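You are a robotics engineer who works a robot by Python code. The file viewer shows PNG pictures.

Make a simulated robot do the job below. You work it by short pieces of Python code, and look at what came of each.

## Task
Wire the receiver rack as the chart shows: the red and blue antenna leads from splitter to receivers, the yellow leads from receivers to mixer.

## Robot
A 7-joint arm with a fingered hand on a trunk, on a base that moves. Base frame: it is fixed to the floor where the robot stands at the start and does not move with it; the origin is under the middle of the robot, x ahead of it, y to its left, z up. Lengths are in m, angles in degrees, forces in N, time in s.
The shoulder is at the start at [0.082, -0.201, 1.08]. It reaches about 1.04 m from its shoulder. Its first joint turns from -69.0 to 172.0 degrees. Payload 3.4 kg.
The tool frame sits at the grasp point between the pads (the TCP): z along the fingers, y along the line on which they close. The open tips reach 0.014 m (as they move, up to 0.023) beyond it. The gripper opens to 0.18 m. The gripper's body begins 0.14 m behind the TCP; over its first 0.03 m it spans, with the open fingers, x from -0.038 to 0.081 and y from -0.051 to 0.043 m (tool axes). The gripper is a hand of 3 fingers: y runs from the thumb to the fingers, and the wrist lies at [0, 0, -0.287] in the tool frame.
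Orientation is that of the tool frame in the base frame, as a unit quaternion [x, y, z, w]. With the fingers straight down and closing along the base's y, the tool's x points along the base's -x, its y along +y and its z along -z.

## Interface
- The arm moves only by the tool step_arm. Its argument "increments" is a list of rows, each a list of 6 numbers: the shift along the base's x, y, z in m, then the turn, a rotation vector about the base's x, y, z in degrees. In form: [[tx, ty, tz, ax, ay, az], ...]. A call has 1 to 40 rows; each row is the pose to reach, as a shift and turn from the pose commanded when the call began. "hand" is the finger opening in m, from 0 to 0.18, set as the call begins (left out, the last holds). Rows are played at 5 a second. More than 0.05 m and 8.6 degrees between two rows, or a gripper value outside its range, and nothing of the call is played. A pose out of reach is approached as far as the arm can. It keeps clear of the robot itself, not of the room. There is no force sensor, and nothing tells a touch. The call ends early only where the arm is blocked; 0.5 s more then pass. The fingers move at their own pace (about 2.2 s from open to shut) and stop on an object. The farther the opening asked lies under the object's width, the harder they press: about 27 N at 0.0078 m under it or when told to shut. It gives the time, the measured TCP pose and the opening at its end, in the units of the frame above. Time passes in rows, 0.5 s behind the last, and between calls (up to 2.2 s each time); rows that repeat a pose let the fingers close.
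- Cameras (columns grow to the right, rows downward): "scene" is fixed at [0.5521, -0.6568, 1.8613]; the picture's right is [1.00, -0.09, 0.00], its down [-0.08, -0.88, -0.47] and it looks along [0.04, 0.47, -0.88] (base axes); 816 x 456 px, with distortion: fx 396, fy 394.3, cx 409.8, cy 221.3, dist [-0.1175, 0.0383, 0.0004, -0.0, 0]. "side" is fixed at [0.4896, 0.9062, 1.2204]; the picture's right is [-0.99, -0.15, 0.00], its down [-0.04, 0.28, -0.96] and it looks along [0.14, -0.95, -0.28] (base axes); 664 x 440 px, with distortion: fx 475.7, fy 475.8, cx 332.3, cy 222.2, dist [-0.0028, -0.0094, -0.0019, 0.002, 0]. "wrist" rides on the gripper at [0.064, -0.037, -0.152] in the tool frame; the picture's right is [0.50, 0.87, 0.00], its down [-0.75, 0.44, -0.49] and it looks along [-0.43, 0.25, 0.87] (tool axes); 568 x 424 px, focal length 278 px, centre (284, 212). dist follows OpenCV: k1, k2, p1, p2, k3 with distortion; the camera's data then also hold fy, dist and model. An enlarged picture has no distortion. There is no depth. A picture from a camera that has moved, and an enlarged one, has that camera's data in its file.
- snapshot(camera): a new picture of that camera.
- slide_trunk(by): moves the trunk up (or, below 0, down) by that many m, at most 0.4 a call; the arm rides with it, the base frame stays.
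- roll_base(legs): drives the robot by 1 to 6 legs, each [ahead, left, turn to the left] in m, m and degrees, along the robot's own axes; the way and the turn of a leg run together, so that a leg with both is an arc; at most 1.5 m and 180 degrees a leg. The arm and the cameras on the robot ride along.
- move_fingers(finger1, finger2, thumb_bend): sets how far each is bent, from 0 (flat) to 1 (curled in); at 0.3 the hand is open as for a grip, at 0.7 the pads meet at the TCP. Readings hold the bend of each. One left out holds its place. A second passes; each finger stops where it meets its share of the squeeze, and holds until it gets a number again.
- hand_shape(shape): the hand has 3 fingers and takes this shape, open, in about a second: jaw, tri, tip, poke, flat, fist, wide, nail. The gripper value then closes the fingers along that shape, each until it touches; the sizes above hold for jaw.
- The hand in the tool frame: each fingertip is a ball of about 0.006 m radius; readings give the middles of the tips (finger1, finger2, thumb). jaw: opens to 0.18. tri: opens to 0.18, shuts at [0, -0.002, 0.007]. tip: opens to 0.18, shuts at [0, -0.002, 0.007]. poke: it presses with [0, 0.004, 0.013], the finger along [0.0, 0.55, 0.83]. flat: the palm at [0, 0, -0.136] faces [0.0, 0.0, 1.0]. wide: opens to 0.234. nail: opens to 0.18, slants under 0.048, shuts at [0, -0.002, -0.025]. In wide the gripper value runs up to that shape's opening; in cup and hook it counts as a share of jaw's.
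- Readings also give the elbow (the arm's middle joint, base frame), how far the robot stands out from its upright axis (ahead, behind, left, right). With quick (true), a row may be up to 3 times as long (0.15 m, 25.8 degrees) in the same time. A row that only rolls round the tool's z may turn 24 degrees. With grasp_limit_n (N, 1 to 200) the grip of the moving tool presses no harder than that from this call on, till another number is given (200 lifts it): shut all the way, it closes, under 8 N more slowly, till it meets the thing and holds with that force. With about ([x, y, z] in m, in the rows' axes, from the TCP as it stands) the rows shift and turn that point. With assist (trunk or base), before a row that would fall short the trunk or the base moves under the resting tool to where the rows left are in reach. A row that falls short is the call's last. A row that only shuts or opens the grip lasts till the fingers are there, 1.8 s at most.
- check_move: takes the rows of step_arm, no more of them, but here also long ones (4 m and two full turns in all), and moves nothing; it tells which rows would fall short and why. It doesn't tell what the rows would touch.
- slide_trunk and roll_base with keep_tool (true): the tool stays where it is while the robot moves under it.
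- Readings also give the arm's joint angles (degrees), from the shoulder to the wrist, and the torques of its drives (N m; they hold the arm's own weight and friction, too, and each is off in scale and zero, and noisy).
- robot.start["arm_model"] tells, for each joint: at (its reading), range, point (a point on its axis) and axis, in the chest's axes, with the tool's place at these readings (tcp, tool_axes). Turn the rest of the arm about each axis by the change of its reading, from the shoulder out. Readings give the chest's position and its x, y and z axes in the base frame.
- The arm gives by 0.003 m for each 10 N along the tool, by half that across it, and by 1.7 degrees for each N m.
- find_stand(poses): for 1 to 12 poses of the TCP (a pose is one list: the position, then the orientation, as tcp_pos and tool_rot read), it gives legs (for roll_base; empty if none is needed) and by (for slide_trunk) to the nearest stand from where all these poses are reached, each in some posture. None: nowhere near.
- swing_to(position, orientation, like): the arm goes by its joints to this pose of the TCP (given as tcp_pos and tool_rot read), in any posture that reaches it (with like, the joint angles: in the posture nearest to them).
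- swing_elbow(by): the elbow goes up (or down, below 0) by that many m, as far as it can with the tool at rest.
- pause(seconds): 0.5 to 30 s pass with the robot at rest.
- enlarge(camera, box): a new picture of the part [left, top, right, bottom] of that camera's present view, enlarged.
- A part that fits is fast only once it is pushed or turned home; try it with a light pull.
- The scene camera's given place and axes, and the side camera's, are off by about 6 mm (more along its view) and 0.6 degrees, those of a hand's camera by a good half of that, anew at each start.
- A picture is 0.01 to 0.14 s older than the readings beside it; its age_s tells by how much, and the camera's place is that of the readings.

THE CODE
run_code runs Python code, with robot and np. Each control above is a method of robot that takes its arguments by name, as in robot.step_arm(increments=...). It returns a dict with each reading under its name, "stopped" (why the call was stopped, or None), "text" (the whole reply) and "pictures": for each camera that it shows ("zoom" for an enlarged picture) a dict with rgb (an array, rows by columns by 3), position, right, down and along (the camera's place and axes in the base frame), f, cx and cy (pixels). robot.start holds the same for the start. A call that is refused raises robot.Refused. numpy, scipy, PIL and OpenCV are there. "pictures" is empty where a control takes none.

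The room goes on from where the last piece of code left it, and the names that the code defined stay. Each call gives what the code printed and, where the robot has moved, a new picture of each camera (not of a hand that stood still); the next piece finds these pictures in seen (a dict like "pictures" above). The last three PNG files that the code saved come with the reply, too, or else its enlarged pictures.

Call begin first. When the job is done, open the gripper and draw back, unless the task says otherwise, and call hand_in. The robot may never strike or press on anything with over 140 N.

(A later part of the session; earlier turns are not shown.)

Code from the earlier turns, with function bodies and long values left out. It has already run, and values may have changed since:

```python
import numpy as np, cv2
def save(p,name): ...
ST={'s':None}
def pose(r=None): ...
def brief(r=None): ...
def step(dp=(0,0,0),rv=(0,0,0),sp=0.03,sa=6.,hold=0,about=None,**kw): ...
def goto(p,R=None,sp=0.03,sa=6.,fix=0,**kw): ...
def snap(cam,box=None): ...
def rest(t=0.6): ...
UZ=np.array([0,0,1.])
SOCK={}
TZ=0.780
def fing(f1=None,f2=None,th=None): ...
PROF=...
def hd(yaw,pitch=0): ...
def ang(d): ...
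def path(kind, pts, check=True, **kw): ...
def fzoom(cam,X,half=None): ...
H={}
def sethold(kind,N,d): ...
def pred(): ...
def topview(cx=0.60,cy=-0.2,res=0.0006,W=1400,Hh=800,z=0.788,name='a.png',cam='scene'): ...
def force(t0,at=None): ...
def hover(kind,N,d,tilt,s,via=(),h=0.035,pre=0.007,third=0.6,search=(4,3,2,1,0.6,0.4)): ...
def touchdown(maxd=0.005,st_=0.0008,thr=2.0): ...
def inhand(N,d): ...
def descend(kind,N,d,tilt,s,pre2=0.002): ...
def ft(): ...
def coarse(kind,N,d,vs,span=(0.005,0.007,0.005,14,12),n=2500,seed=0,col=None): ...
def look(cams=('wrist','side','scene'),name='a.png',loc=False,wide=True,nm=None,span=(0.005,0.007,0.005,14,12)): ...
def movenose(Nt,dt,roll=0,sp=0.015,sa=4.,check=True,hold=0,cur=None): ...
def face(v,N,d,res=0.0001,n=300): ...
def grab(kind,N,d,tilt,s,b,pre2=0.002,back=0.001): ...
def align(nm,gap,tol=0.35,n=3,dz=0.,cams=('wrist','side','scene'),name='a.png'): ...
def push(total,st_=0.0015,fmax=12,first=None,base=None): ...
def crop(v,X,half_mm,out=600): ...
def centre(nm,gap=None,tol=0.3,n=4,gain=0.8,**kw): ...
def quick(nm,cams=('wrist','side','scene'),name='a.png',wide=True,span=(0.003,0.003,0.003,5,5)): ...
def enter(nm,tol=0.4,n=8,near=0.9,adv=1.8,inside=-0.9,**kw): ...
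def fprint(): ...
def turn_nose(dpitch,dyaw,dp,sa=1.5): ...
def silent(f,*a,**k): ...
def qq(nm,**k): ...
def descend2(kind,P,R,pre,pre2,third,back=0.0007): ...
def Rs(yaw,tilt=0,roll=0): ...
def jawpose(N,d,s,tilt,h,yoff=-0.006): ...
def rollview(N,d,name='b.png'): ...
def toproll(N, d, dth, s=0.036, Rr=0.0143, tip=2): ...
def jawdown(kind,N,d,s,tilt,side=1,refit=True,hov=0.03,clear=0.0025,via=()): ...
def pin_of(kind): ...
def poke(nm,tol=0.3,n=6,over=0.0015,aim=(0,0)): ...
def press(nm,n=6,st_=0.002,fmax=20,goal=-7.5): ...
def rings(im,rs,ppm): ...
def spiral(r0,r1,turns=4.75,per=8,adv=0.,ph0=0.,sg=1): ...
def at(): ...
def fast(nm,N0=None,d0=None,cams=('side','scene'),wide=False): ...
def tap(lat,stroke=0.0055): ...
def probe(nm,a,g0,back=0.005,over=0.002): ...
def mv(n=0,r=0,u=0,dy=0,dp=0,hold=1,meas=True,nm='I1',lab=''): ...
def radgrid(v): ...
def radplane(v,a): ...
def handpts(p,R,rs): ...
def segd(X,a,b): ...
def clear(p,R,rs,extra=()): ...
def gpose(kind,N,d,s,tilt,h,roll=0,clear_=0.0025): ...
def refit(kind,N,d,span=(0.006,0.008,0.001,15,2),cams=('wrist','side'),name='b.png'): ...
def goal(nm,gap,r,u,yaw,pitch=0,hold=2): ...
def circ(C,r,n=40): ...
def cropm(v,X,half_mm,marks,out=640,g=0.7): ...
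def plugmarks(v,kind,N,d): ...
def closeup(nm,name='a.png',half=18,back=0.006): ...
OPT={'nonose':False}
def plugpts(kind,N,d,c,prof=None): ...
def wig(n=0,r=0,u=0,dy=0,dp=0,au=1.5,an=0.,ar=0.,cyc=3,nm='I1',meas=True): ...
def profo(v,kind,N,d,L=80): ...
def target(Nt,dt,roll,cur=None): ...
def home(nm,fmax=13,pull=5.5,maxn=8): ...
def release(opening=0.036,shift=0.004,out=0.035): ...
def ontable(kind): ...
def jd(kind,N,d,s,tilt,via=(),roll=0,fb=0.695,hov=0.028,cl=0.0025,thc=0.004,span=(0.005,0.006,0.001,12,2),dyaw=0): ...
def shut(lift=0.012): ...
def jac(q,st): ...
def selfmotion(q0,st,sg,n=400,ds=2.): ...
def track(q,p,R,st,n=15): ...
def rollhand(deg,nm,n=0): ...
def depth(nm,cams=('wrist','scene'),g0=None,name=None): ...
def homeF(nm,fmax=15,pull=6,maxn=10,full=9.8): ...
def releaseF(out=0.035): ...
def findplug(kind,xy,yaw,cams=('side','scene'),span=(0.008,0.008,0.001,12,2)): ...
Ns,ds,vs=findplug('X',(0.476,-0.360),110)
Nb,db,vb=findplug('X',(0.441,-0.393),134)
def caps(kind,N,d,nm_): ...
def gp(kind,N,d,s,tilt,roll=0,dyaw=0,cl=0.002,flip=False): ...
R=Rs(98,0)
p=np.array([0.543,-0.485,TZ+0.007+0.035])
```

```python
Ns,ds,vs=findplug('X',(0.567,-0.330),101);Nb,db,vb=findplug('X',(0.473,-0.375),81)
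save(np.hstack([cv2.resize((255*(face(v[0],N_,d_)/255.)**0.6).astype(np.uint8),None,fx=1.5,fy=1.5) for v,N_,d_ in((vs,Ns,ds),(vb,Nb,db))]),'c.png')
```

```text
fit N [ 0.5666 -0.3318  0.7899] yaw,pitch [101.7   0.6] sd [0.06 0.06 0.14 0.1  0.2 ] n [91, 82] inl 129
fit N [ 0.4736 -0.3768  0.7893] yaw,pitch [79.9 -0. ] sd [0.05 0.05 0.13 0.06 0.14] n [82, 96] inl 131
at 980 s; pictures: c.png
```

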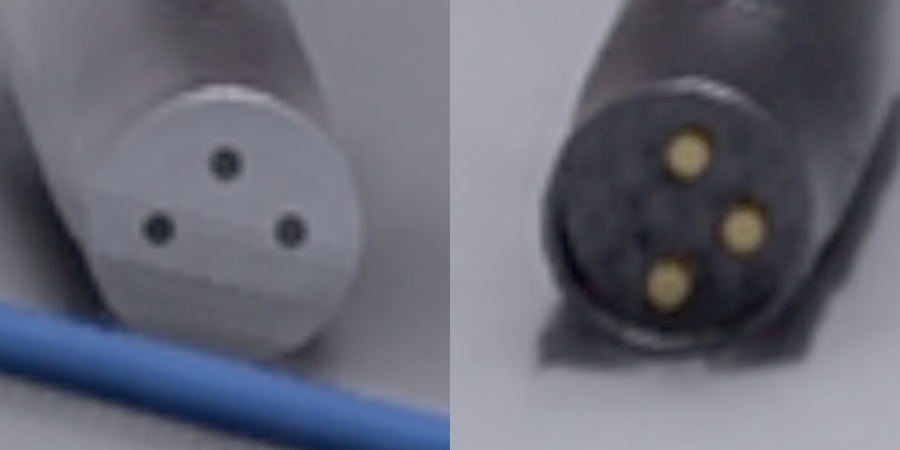

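```python
def rollof(v,N,d):
    im=face(v,N,d).astype(float);g=im[...,0]+im[...,1]-2*im[...,2] if H.get('blk') else -im.sum(2)
    g=cv2.GaussianBlur(g,(0,0),7)-cv2.GaussianBlur(g,(0,0),20);best=[]
    for a in np.arange(-180,180,2):
        s=0
        pts=[(150-44*np.sin(np.radians(a+k)),150-44*np.cos(np.radians(a+k))) for k in(-90,0,90)]
        sc=max(sum(g[int(y+oy),int(x+ox)] for x,y in pts) for ox in range(-24,25,3) for oy in range(-12,13,3));best.append((sc,a))
    return max(best)[1]
H['blk']=True;print(rollof(vb[0],Nb,db))
N,d=Nb,db
R=Rs(80,0);tp=np.array(ST['s']['fingertips']);p=N-d*0.036+UZ*0.028-R@tp[2]
r=path('0',[(p+UZ*0.04,R),(p,R)],sp=0.025);goto(p,R,hold=1);rest()
for i in range(3):
    ro=rollof(fzoom('side',N),N,d);print('roll',ro)
    if abs(ro-8)<12: break
    N2=toproll(N,d,float(np.clip(8-ro,-58,58)));step(UZ*0.006,hold=1);rest()
    N,d=refit('X',N2,d,span=(0.004,0.008,0.001,10,2),cams=('side','scene'))
print(rollof(fzoom('side',N),N,d));rollview(N,d,'c.png')
```

```text
-98
roll -100
fit N [ 0.4911 -0.3775  0.7897] yaw,pitch [81.5  3.4] sd [0.08 0.13 0.11 0.15 0.13] n [61, 28] inl 67
roll -130
fit N [ 0.4969 -0.3805  0.7891] yaw,pitch [81.2  3.6] sd [0.08 0.14 0.1  0.13 0.14] n [63, 10] inl 60
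roll -92
fit N [ 0.5013 -0.3805  0.7897] yaw,pitch [81.6  6.7] sd [0.1  0.11 0.14 0.16 0.22] n [64, 9] inl 65
-62
at 1008 s; pictures: scene, wrist, side, b.png, c.png
```

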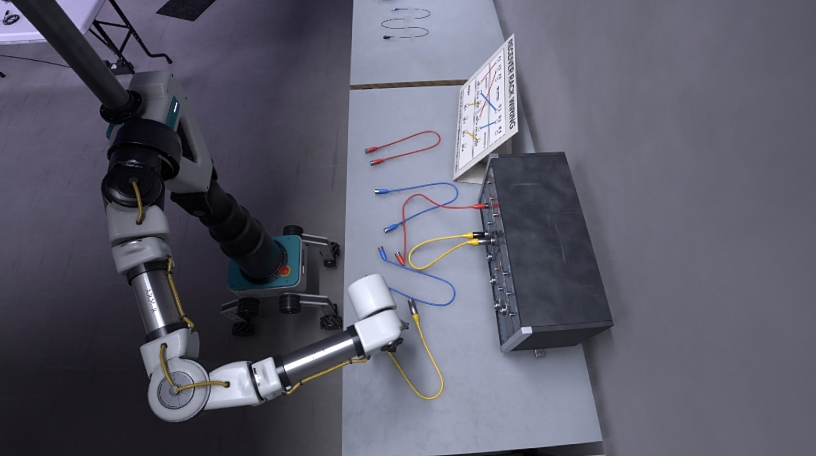

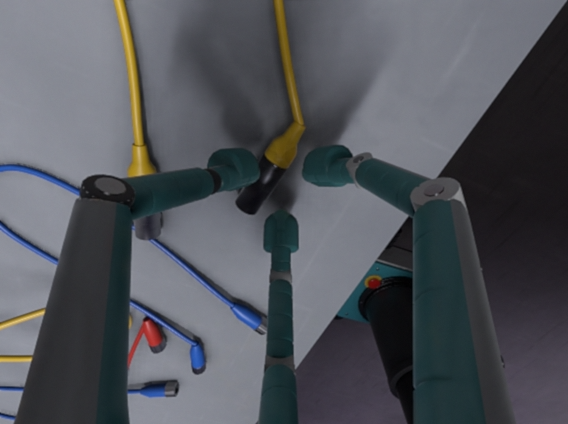

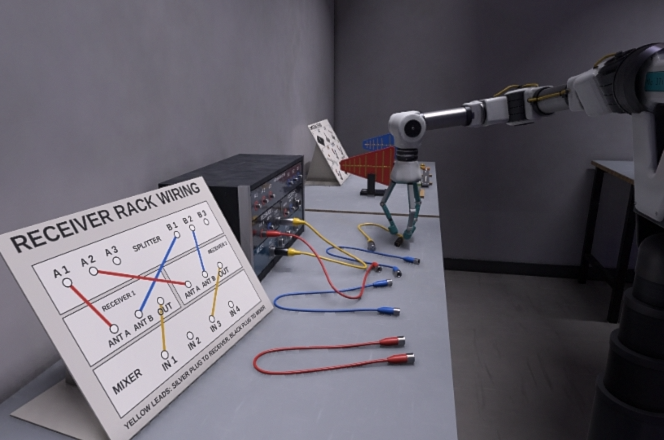

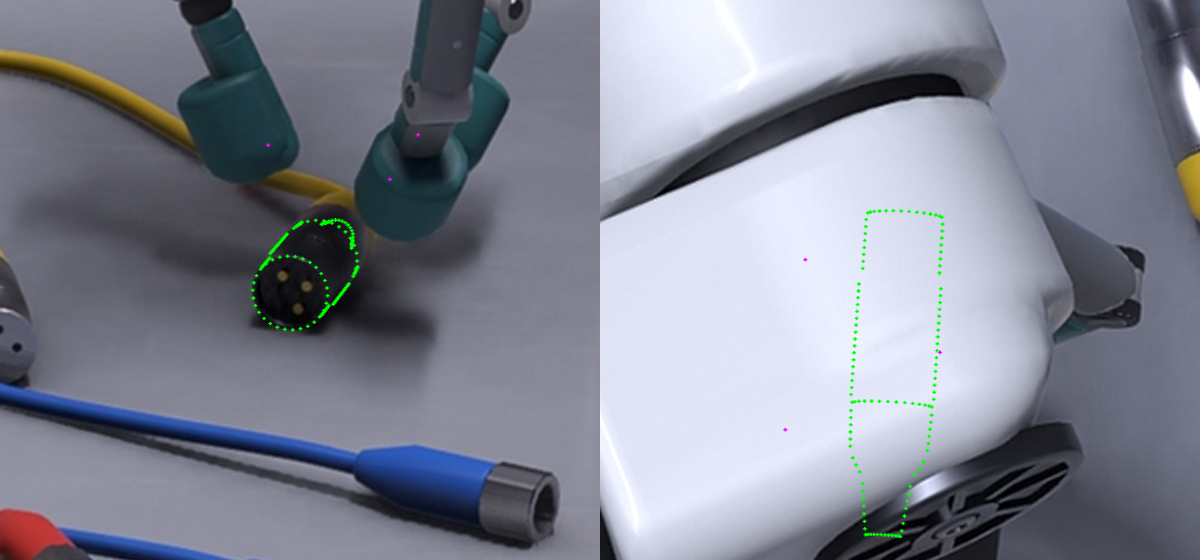

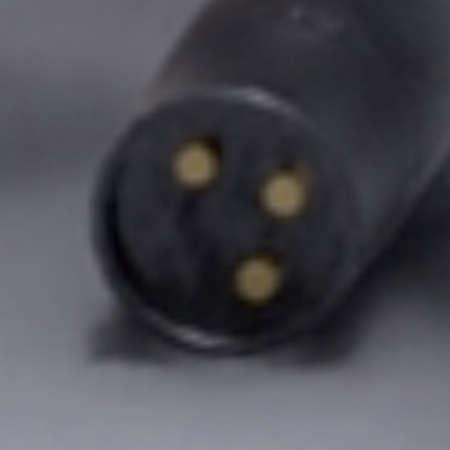

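```python
for i in range(3):
    d=hd(ang(d)[0]);ro=rollof(fzoom('side',N),N,d);print('roll',ro)
    if abs(ro-6)<13: break
    N2=toproll(N,d,float(np.clip((6-ro)*1.3,-58,58)));step(UZ*0.006,hold=1);rest()
    N,d=refit('X',N2,d,span=(0.002,0.008,0.001,6,1),cams=('side',))
print(rollof(fzoom('side',N),N,d));rollview(N,d,'c.png')
```

```text
roll -64
fit N [ 0.5077 -0.3782  0.7899] yaw,pitch [77.1  0.2] sd [0.08 2.23 0.76 0.21 0.19] n [71] inl 70
roll -22
fit N [ 0.5059 -0.3552  0.7976] yaw,pitch [79.1  4.3] sd [0.1  5.38 1.79 0.16 0.15] n [63] inl 55
roll -36
fit N [ 0.5053 -0.3574  0.7973] yaw,pitch [76.3  0.4] sd [0.1  3.82 1.3  0.33 0.38] n [66] inl 66
-36
at 1031 s; pictures: scene, wrist, side, b.png, c.png
```

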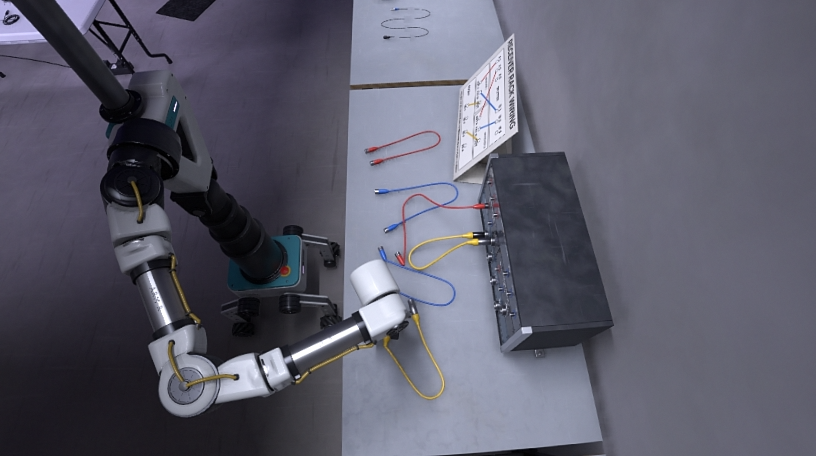

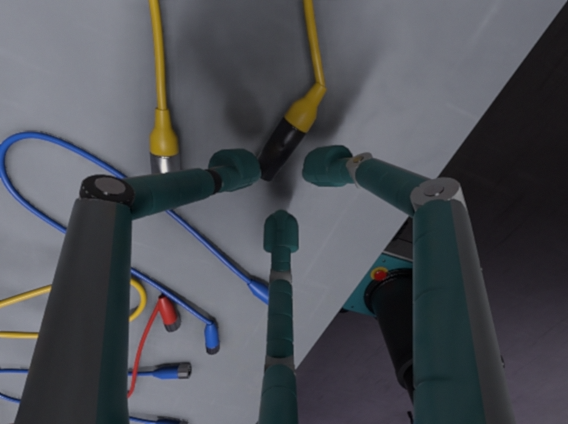

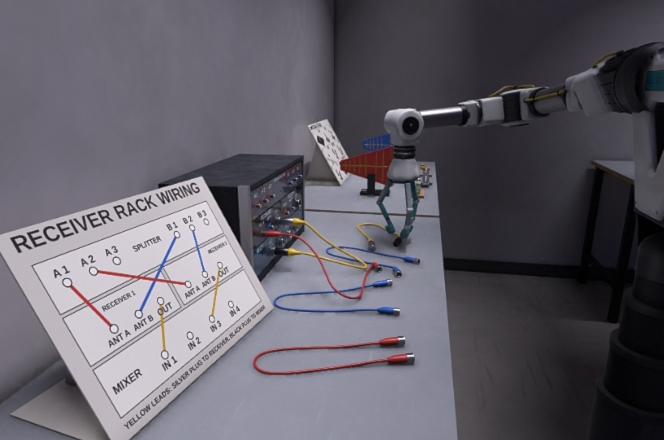

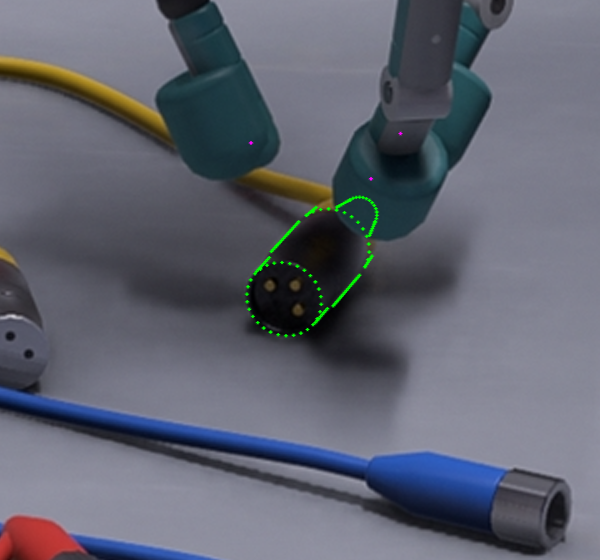

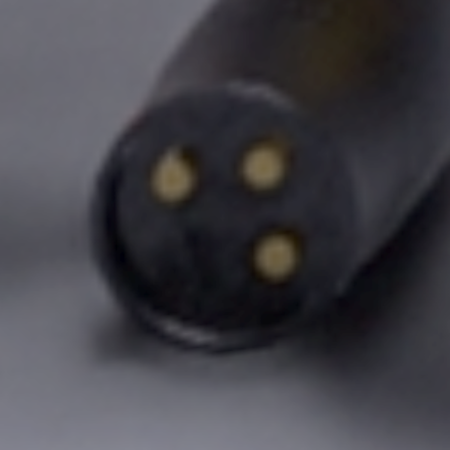

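```python
def totable(N,v,h=0.0096):
    c=np.array(v['position']);return c+(N-c)*(TZ+h-c[2])/(N[2]-c[2])
v=fzoom('side',N);N=totable(N,v)
for i in range(3):
    d=hd(ang(d)[0]);ro=rollof(fzoom('side',N),N,d);print('roll',ro,N)
    if abs(ro-4)<13: break
    N2=toproll(N,d,float(np.clip((6-ro)*1.3,-58,58)));step(UZ*0.006,hold=1);rest()
    N,d=refit('X',N2,d,span=(0.002,0.008,0.001,6,1),cams=('side',));N=totable(N,v)
print(rollof(fzoom('side',N),N,d));rollview(N,d,'c.png')
```

```text
roll -38 [ 0.5056 -0.3803  0.7896]
fit N [ 0.5089 -0.3618  0.7962] yaw,pitch [76.3  0.8] sd [0.13 5.23 1.8  0.23 0.25] n [67] inl 64
roll -14 [ 0.5091 -0.3813  0.7896]
fit N [ 0.5081 -0.3781  0.7897] yaw,pitch [75.5  0.3] sd [0.11 1.97 0.66 0.24 0.18] n [64] inl 62
roll -22 [ 0.5081 -0.3784  0.7896]
fit N [ 0.5096 -0.3789  0.7901] yaw,pitch [75.3 -0.1] sd [0.09 3.47 1.17 0.17 0.16] n [74] inl 69
-12
at 1055 s; pictures: scene, wrist, side, b.png, c.png
```

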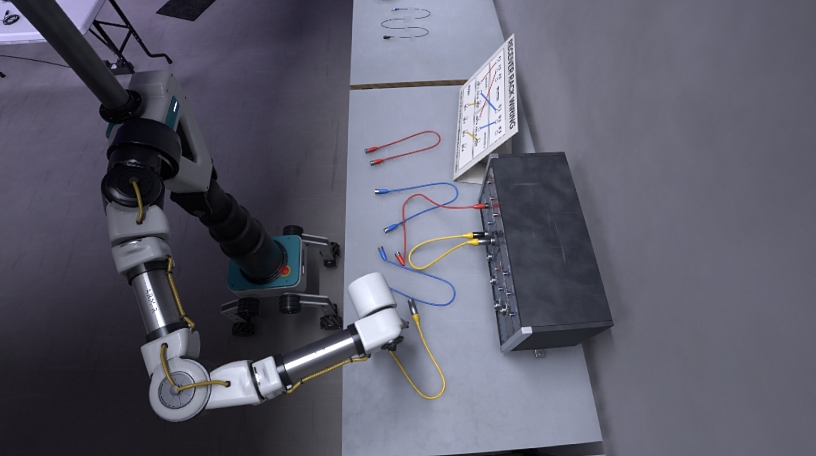

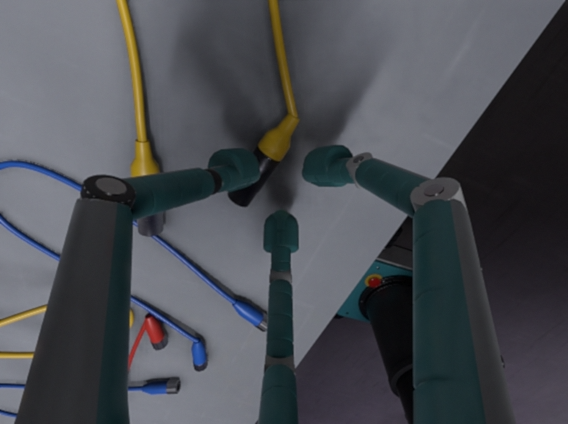

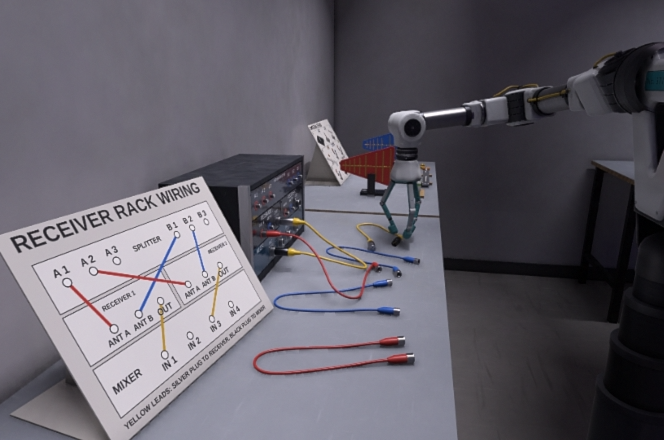

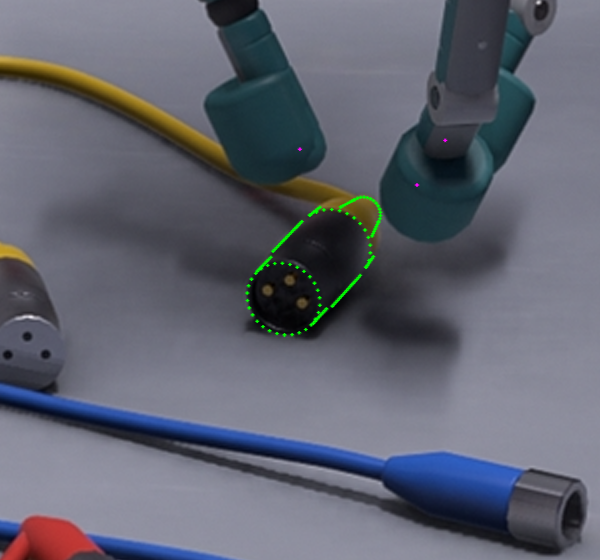

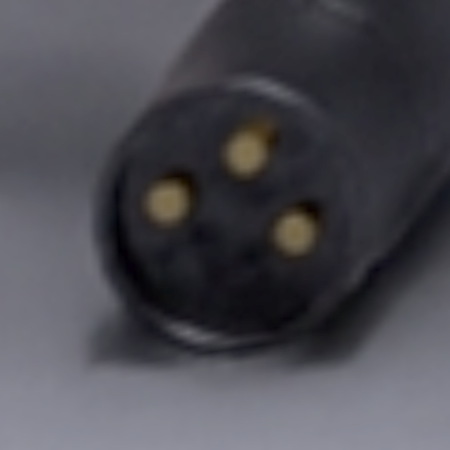

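```python
step(UZ*0.015,hold=0)
r=jd('X',N,hd(ang(d)[0]),0.045,23,fb=0.69,cl=0.002)
```

```text
t 1059.4 tcp [0.4845, -0.4234, 0.8265] q [49.4, 80.6, -63.7, 85.1, -72.0, 67.3, 10.3] bend [0.69, 0.69, 0.58] stopped None
fit N [ 0.5112 -0.3848  0.7915] yaw,pitch [75.4 -0.7] sd [0.08 0.3  0.26 0.08 0.21] n [80] inl 82
down 4.8 F [-0.3  0.3  2.5] tips h [ 8.5 13.2 10.3]
fit N [ 0.5093 -0.3843  0.7906] yaw,pitch [76.3 -0.8] sd [0.06 0.33 0.21 0.06 0.16] n [81] inl 83
  tips (s,left,up) f1 [50.6, 17.6, -3.8] f2 [36.3, 17.1, 2.9] th [44.8, -22.2, -0.1] rel tilt 23.6 t 1066.4
at 1066 s; pictures: scene, wrist, side, b.png, a.png
```

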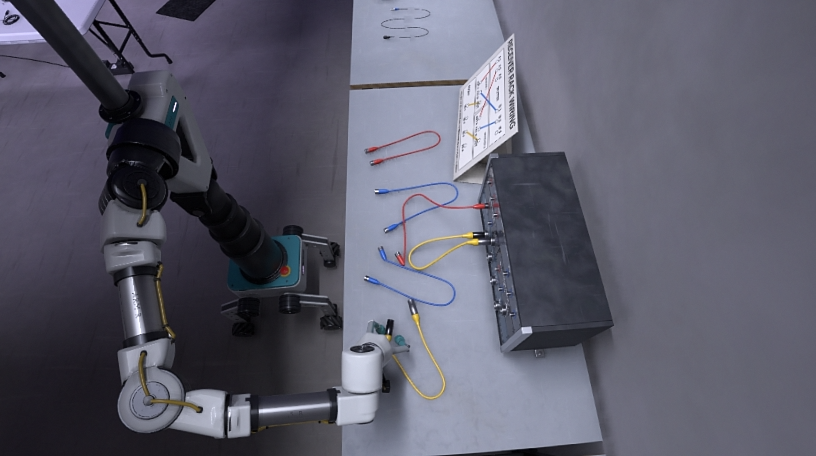

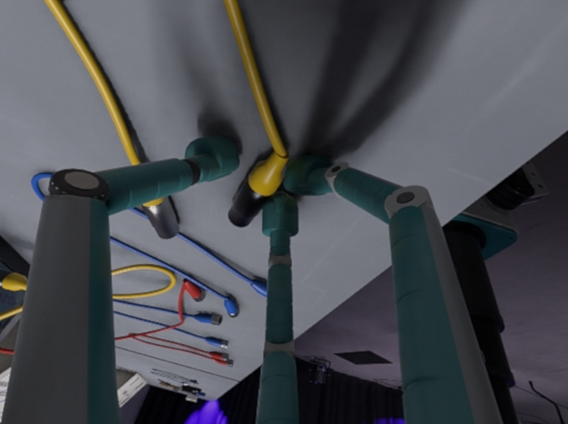

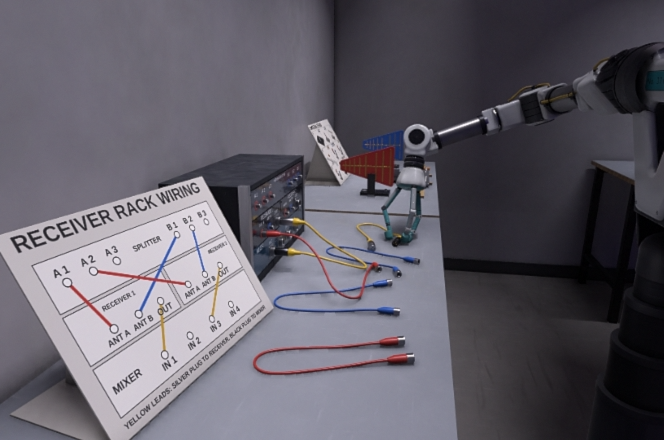

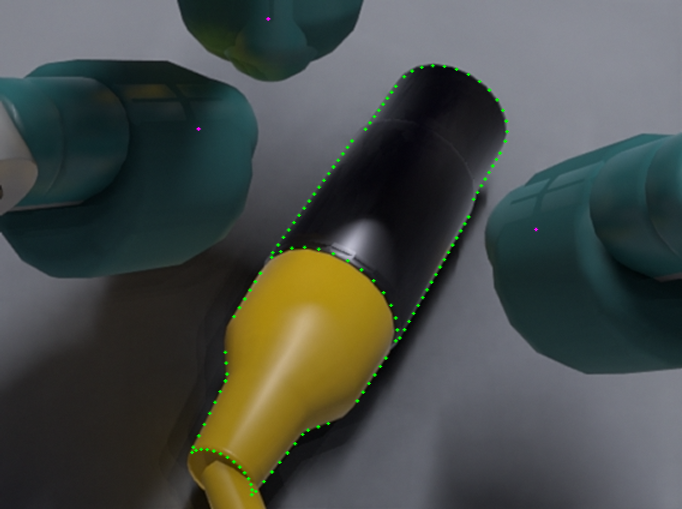

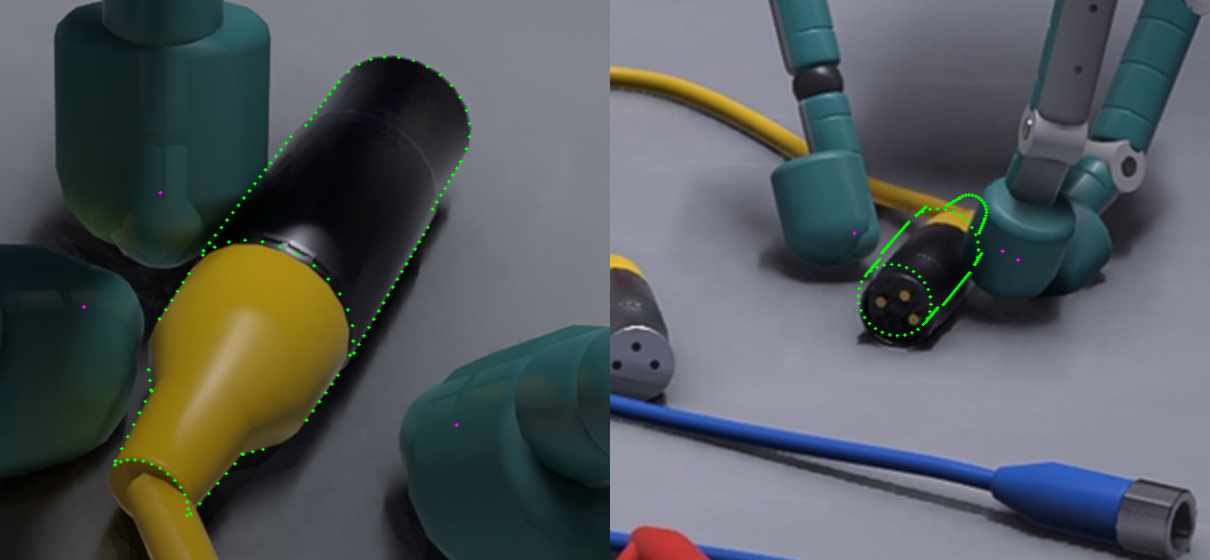

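```python
p,R=pose();step(UZ*0.0005);step(-R[:,1]*0.007,sp=0.002,hold=0);N,d=H['last'];sethold('X',N-R[:,1]*0.004,d)
N,d=shut()
N,d=look(cams=('wrist','side'),span=(0.006,0.004,0.004,5,5));print(rollof(fzoom('side',N),N,d));rollview(N,d,'c.png')
```

```text
t 1072.3 [0.72, 0.72, 0.62] [[1.0, -2.1, 5.5], [-0.1, 0.8, 6.5], [0.4, -20.3, 5.1]] pair 18.2 h [11.9 11.3 12.6]
fit N [ 0.5188 -0.3761  0.8012] yaw,pitch [77.4 -2.9] sd [0.08 0.55 0.32 0.08 0.19] n [54] inl 59
  tips (s,left,up) f1 [57.0, 9.6, -0.9] f2 [55.5, 12.5, -1.4] th [57.3, -8.6, -0.2] rel tilt 25.8 t 1074.4
  t 1074.4 [0.72, 0.72, 0.62] [[1.0, -2.1, 5.5], [-0.1, 0.8, 6.5], [0.4, -20.3, 5.1]] pair 18.2 h [23.2 22.6 23.9]
fit N [ 0.5189 -0.3727  0.7989] yaw,pitch [77.6 -2.5] sd [0.06 0.1  0.07 0.09 0.1 ] n [42, 24] inl 57
  tips (s,left,up) f1 [60.4, 9.3, 1.6] f2 [58.9, 12.1, 1.1] th [60.8, -8.9, 2.3] rel tilt 25.4 t 1074.4
-24
at 1074 s; pictures: scene, wrist, side, a.png, c.png
```

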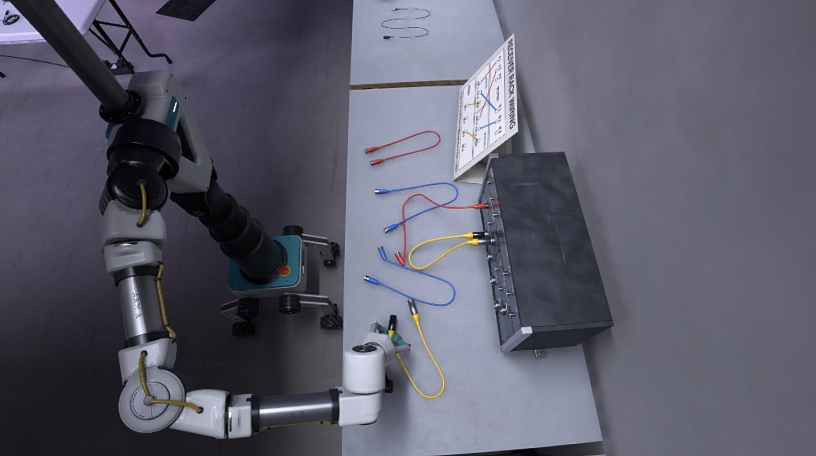

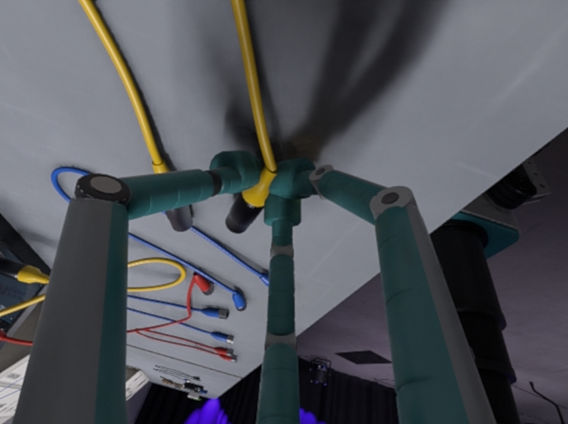

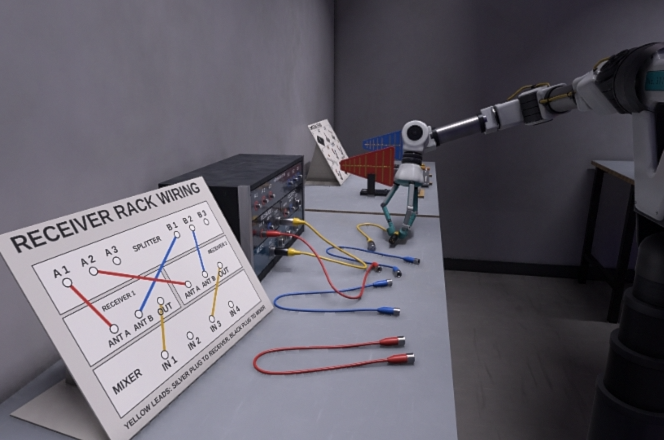

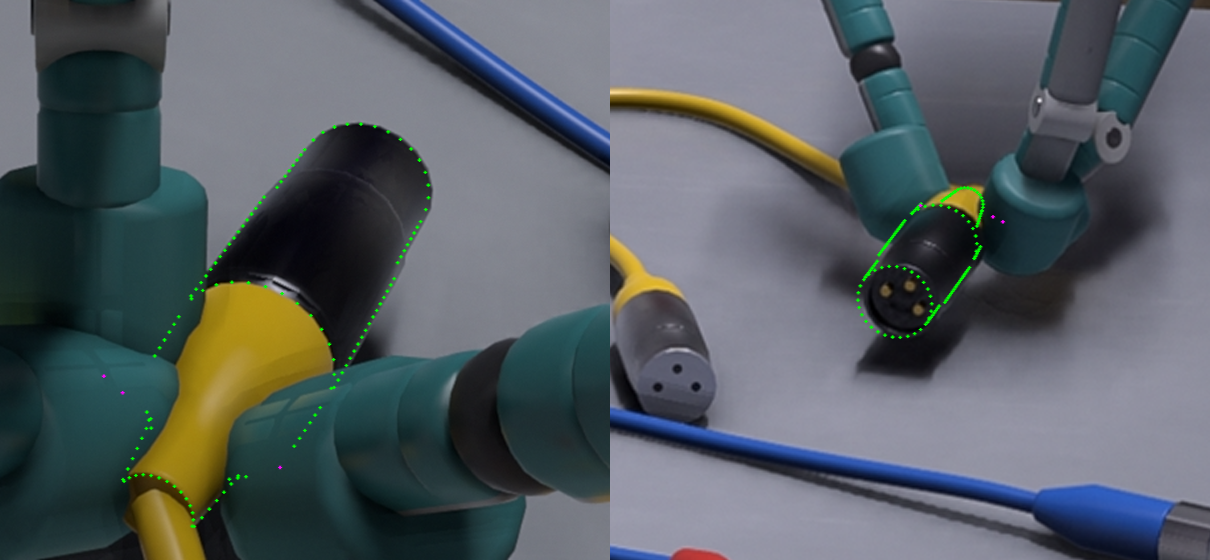

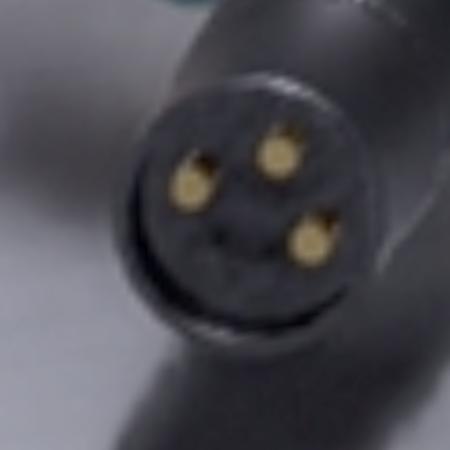

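```python
step([0,0,-0.0105],sp=0.004,hold=1);fing(0.685,0.685,0.575);step([0,0,0.02],sp=0.008);rest()
N=np.array([0.519,-0.375,TZ+0.0096]);d=hd(77)
r=jd('X',N,d,0.041,23,fb=0.685,cl=0.0015,span=(0.008,0.008,0.001,12,2))
```

```text
t 1082.5 tcp [0.499, -0.414, 0.8246] q [52.1, 78.0, -65.5, 83.1, -72.8, 68.2, 9.5] bend [0.68, 0.68, 0.57] stopped None
fit N [ 0.5168 -0.3742  0.7909] yaw,pitch [78.4  0.2] sd [0.08 0.33 0.29 0.08 0.22] n [83] inl 78
down 4.8 F [0.  0.7 3.1] tips h [ 6.6 13.7 12.5]
fit N [ 0.5168 -0.3756  0.7919] yaw,pitch [78.5 -0.8] sd [0.05 0.32 0.21 0.06 0.17] n [79] inl 80
  tips (s,left,up) f1 [47.0, 18.1, -5.1] f2 [30.3, 17.8, 1.5] th [38.8, -22.9, 0.1] rel tilt 23.8 t 1091.5
at 1092 s; pictures: scene, wrist, side, b.png, a.png
```

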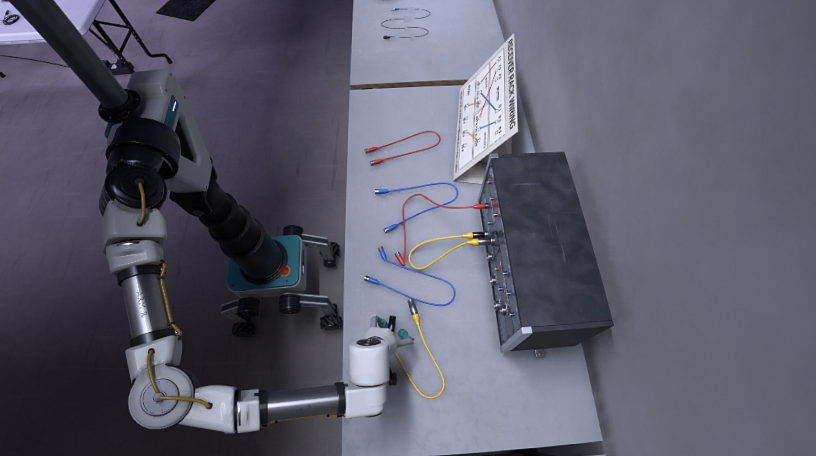

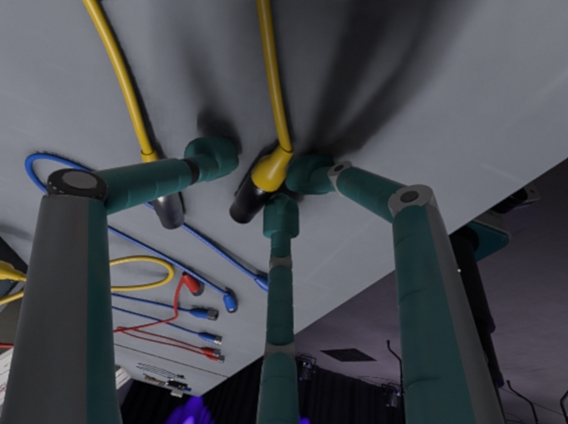

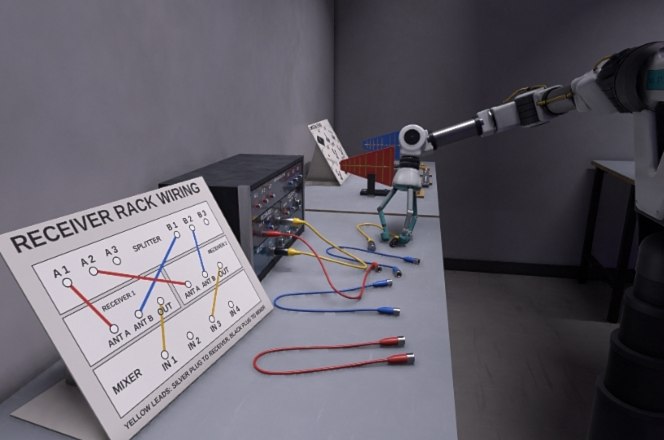

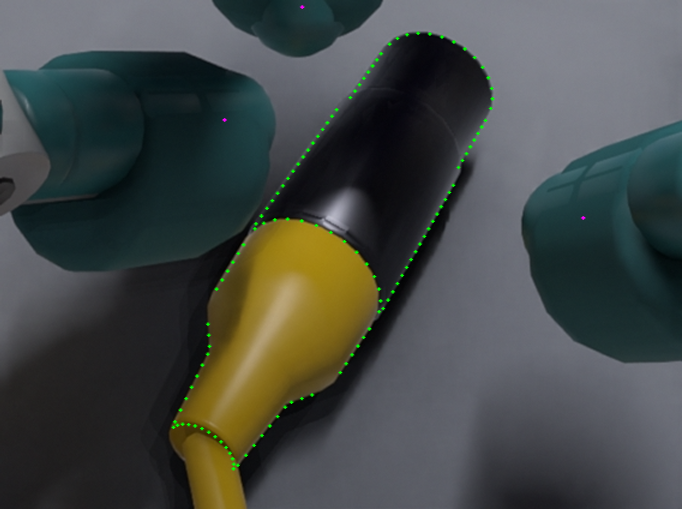

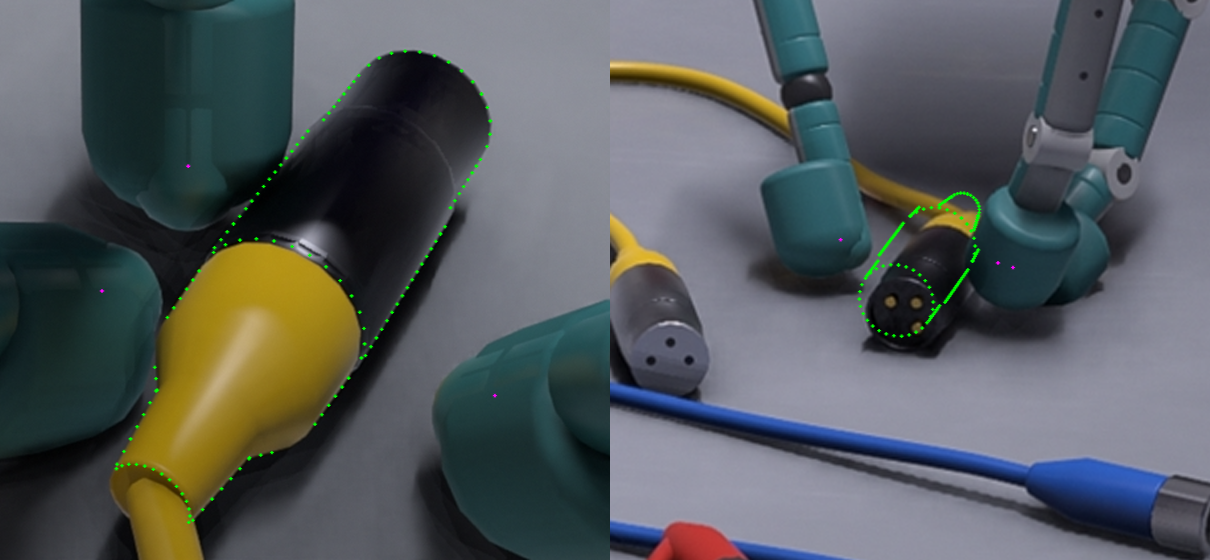

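```python
p,R=pose();step(UZ*0.0008);step(-R[:,1]*0.005,sp=0.002,hold=0);N,d=H['last'];sethold('X',N-R[:,1]*0.002,d)
N,d=shut()
N,d=look(cams=('wrist','side'),span=(0.006,0.004,0.004,5,5));print(rollof(fzoom('side',N),N,d));rollview(N,d,'c.png')
```

```text
t 1097.1 [0.71, 0.7, 0.61] [[2.7, 3.0, 7.1], [-2.6, 2.7, 8.2], [0.0, -21.7, 4.9]] pair 24.9 h [ 9.1 10.2 12.2]
fit N [ 0.5196 -0.3717  0.8018] yaw,pitch [78.3 -2.4] sd [0.06 0.59 0.36 0.07 0.26] n [46] inl 50
  tips (s,left,up) f1 [47.0, 13.8, -2.9] f2 [41.8, 13.5, -1.6] th [45.5, -10.9, 0.3] rel tilt 25.3 t 1099.2
  t 1099.2 [0.71, 0.7, 0.61] [[2.7, 3.0, 7.1], [-2.6, 2.7, 8.2], [0.0, -21.7, 4.9]] pair 24.9 h [20.8 21.9 23.9]
fit N [ 0.5197 -0.37    0.8007] yaw,pitch [78.3 -1.5] sd [0.05 0.13 0.08 0.06 0.11] n [41, 40] inl 65
  tips (s,left,up) f1 [48.8, 13.5, -1.2] f2 [43.5, 13.2, -0.0] th [47.2, -11.2, 2.0] rel tilt 24.5 t 1099.2
-74
at 1099 s; pictures: scene, wrist, side, a.png, c.png
```

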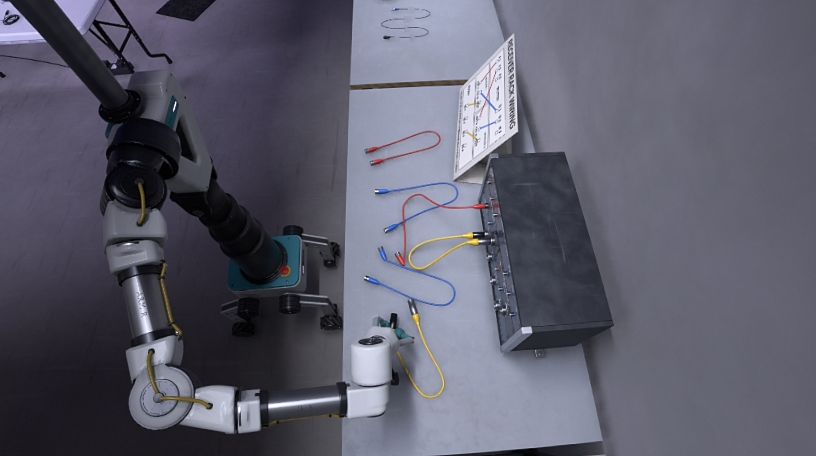

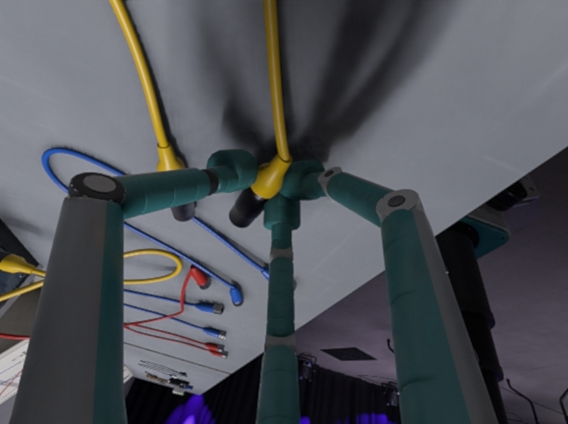

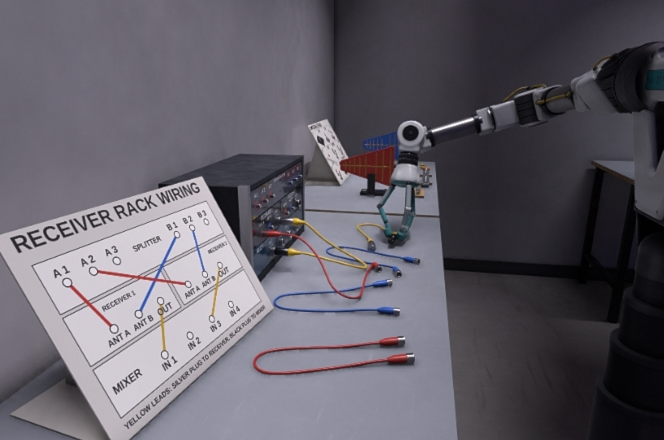

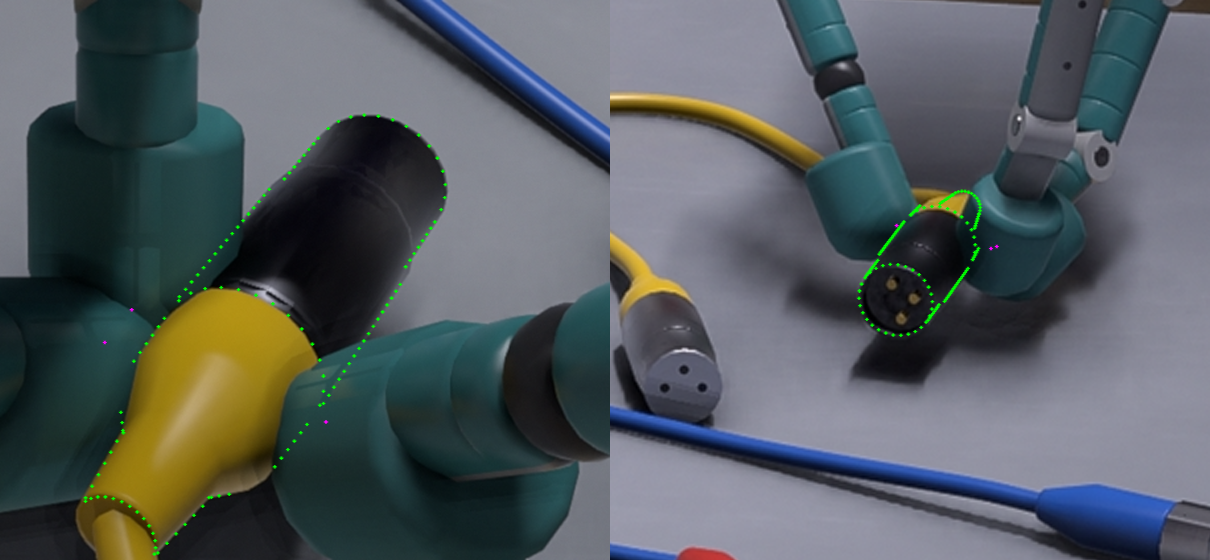

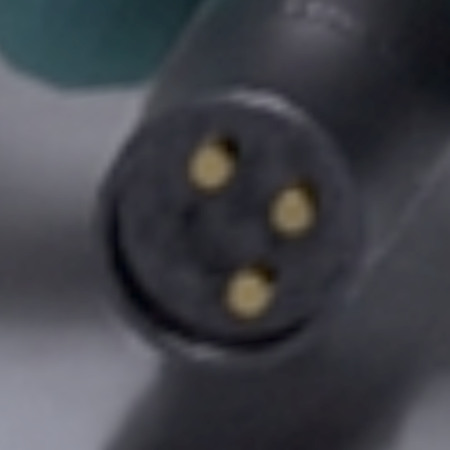

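```python
movenose(np.array([0.55,-0.44,0.83]),hd(65),sp=0.012,sa=4)
movenose(np.array([0.64,-0.41,0.83]),hd(30),sp=0.012,sa=4,hold=1);brief()
```

```text
t 1104.3 tcp [0.5919, -0.4241, 0.8359] q [55.7, 74.6, -64.5, 84.7, -88.2, 56.3, 64.4] bend [0.71, 0.7, 0.61] stopped None
at 1104 s; pictures: scene, wrist, side
```

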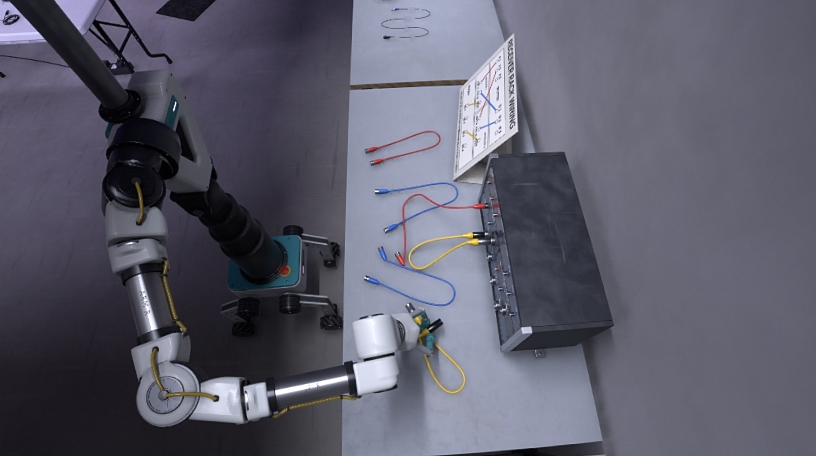

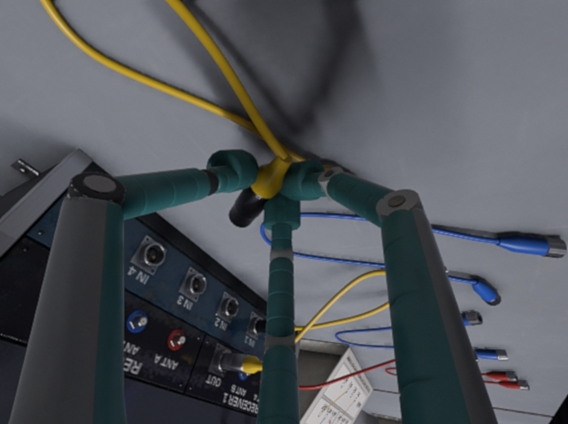

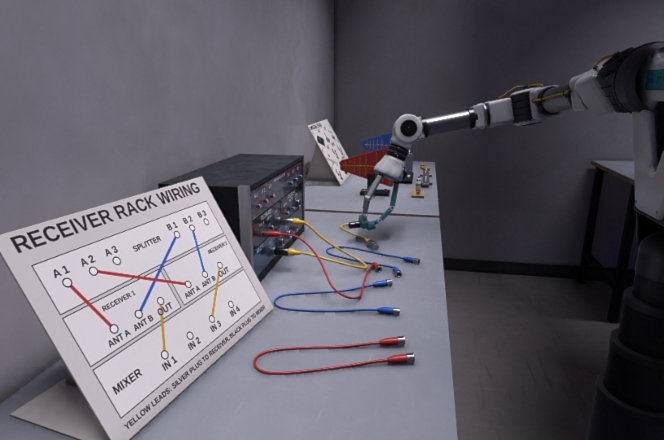

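```python
def tailto(T,yaw,z,**k):
    return movenose(np.array([*T,z])+hd(yaw)*PROF[H['kind']]['L']*1e-3,hd(yaw),**k)
tailto((0.50,-0.45),65,0.825,sp=0.012,sa=4)
tailto((0.465,-0.385),55,0.82,sp=0.012,sa=4)
tailto((0.49,-0.32),25,0.825,sp=0.012,sa=4,hold=1);brief()
```

```text
t 1111.9 tcp [0.5079, -0.3005, 0.8313] q [57.4, 77.8, -69.3, 112.8, -107.4, 56.1, 101.6] bend [0.71, 0.7, 0.61] stopped None
at 1112 s; pictures: scene, wrist, side
```

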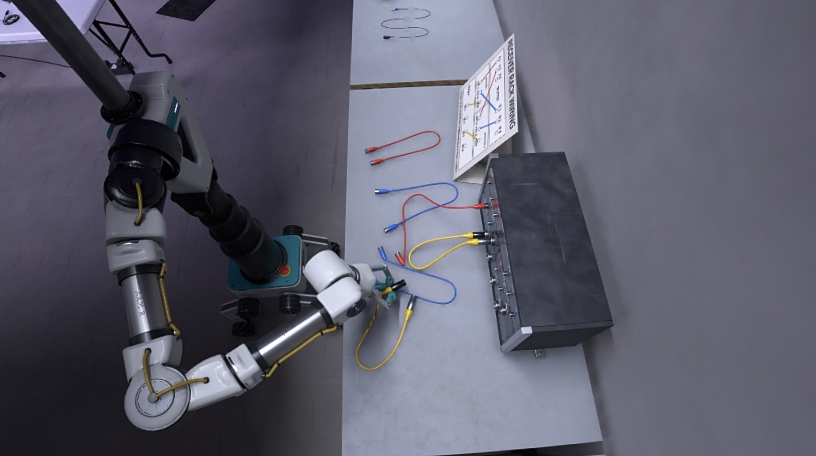

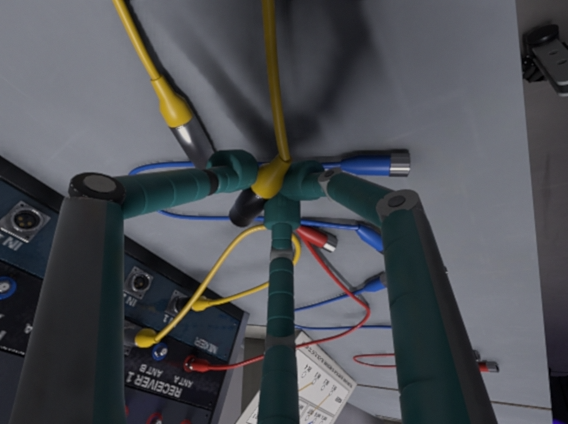

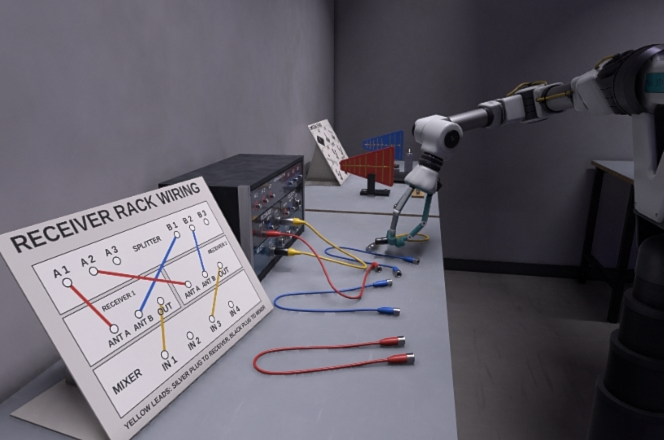

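```python
import inspect
print({k:v.round(4).tolist() for k,v in SOCK.items()})
im=topview(0.58,-0.25,0.0006,1400,800,name='a.png')
print(pred(),OPT)
```

```text
{'A1': [0.8004, -0.0806, 0.9636], 'A2': [0.7983, -0.1306, 0.9636], 'A3': [0.7962, -0.1807, 0.9634], 'B1': [0.7895, -0.3406, 0.9633], 'B2': [0.7874, -0.3905, 0.9633], 'B3': [0.7855, -0.4406, 0.9632], 'R1A': [0.7991, -0.1104, 0.8892], 'R1B': [0.7968, -0.1655, 0.8891], 'R2A': [0.7913, -0.3005, 0.8889], 'R2B': [0.7888, -0.3555, 0.8889], 'R1O': [0.7942, -0.2206, 0.8891], 'R2O': [0.7864, -0.4105, 0.8889], 'I1': [0.7963, -0.1705, 0.8264], 'I2': [0.7934, -0.2405, 0.8264], 'I3': [0.7904, -0.3105, 0.8264], 'I4': [0.7877, -0.3805, 0.8261]}
(array([ 0.557 , -0.2893,  0.8249]), array([ 0.9067,  0.4218, -0.0007])) {'nonose': False}
at 1112 s; pictures: a.png
```

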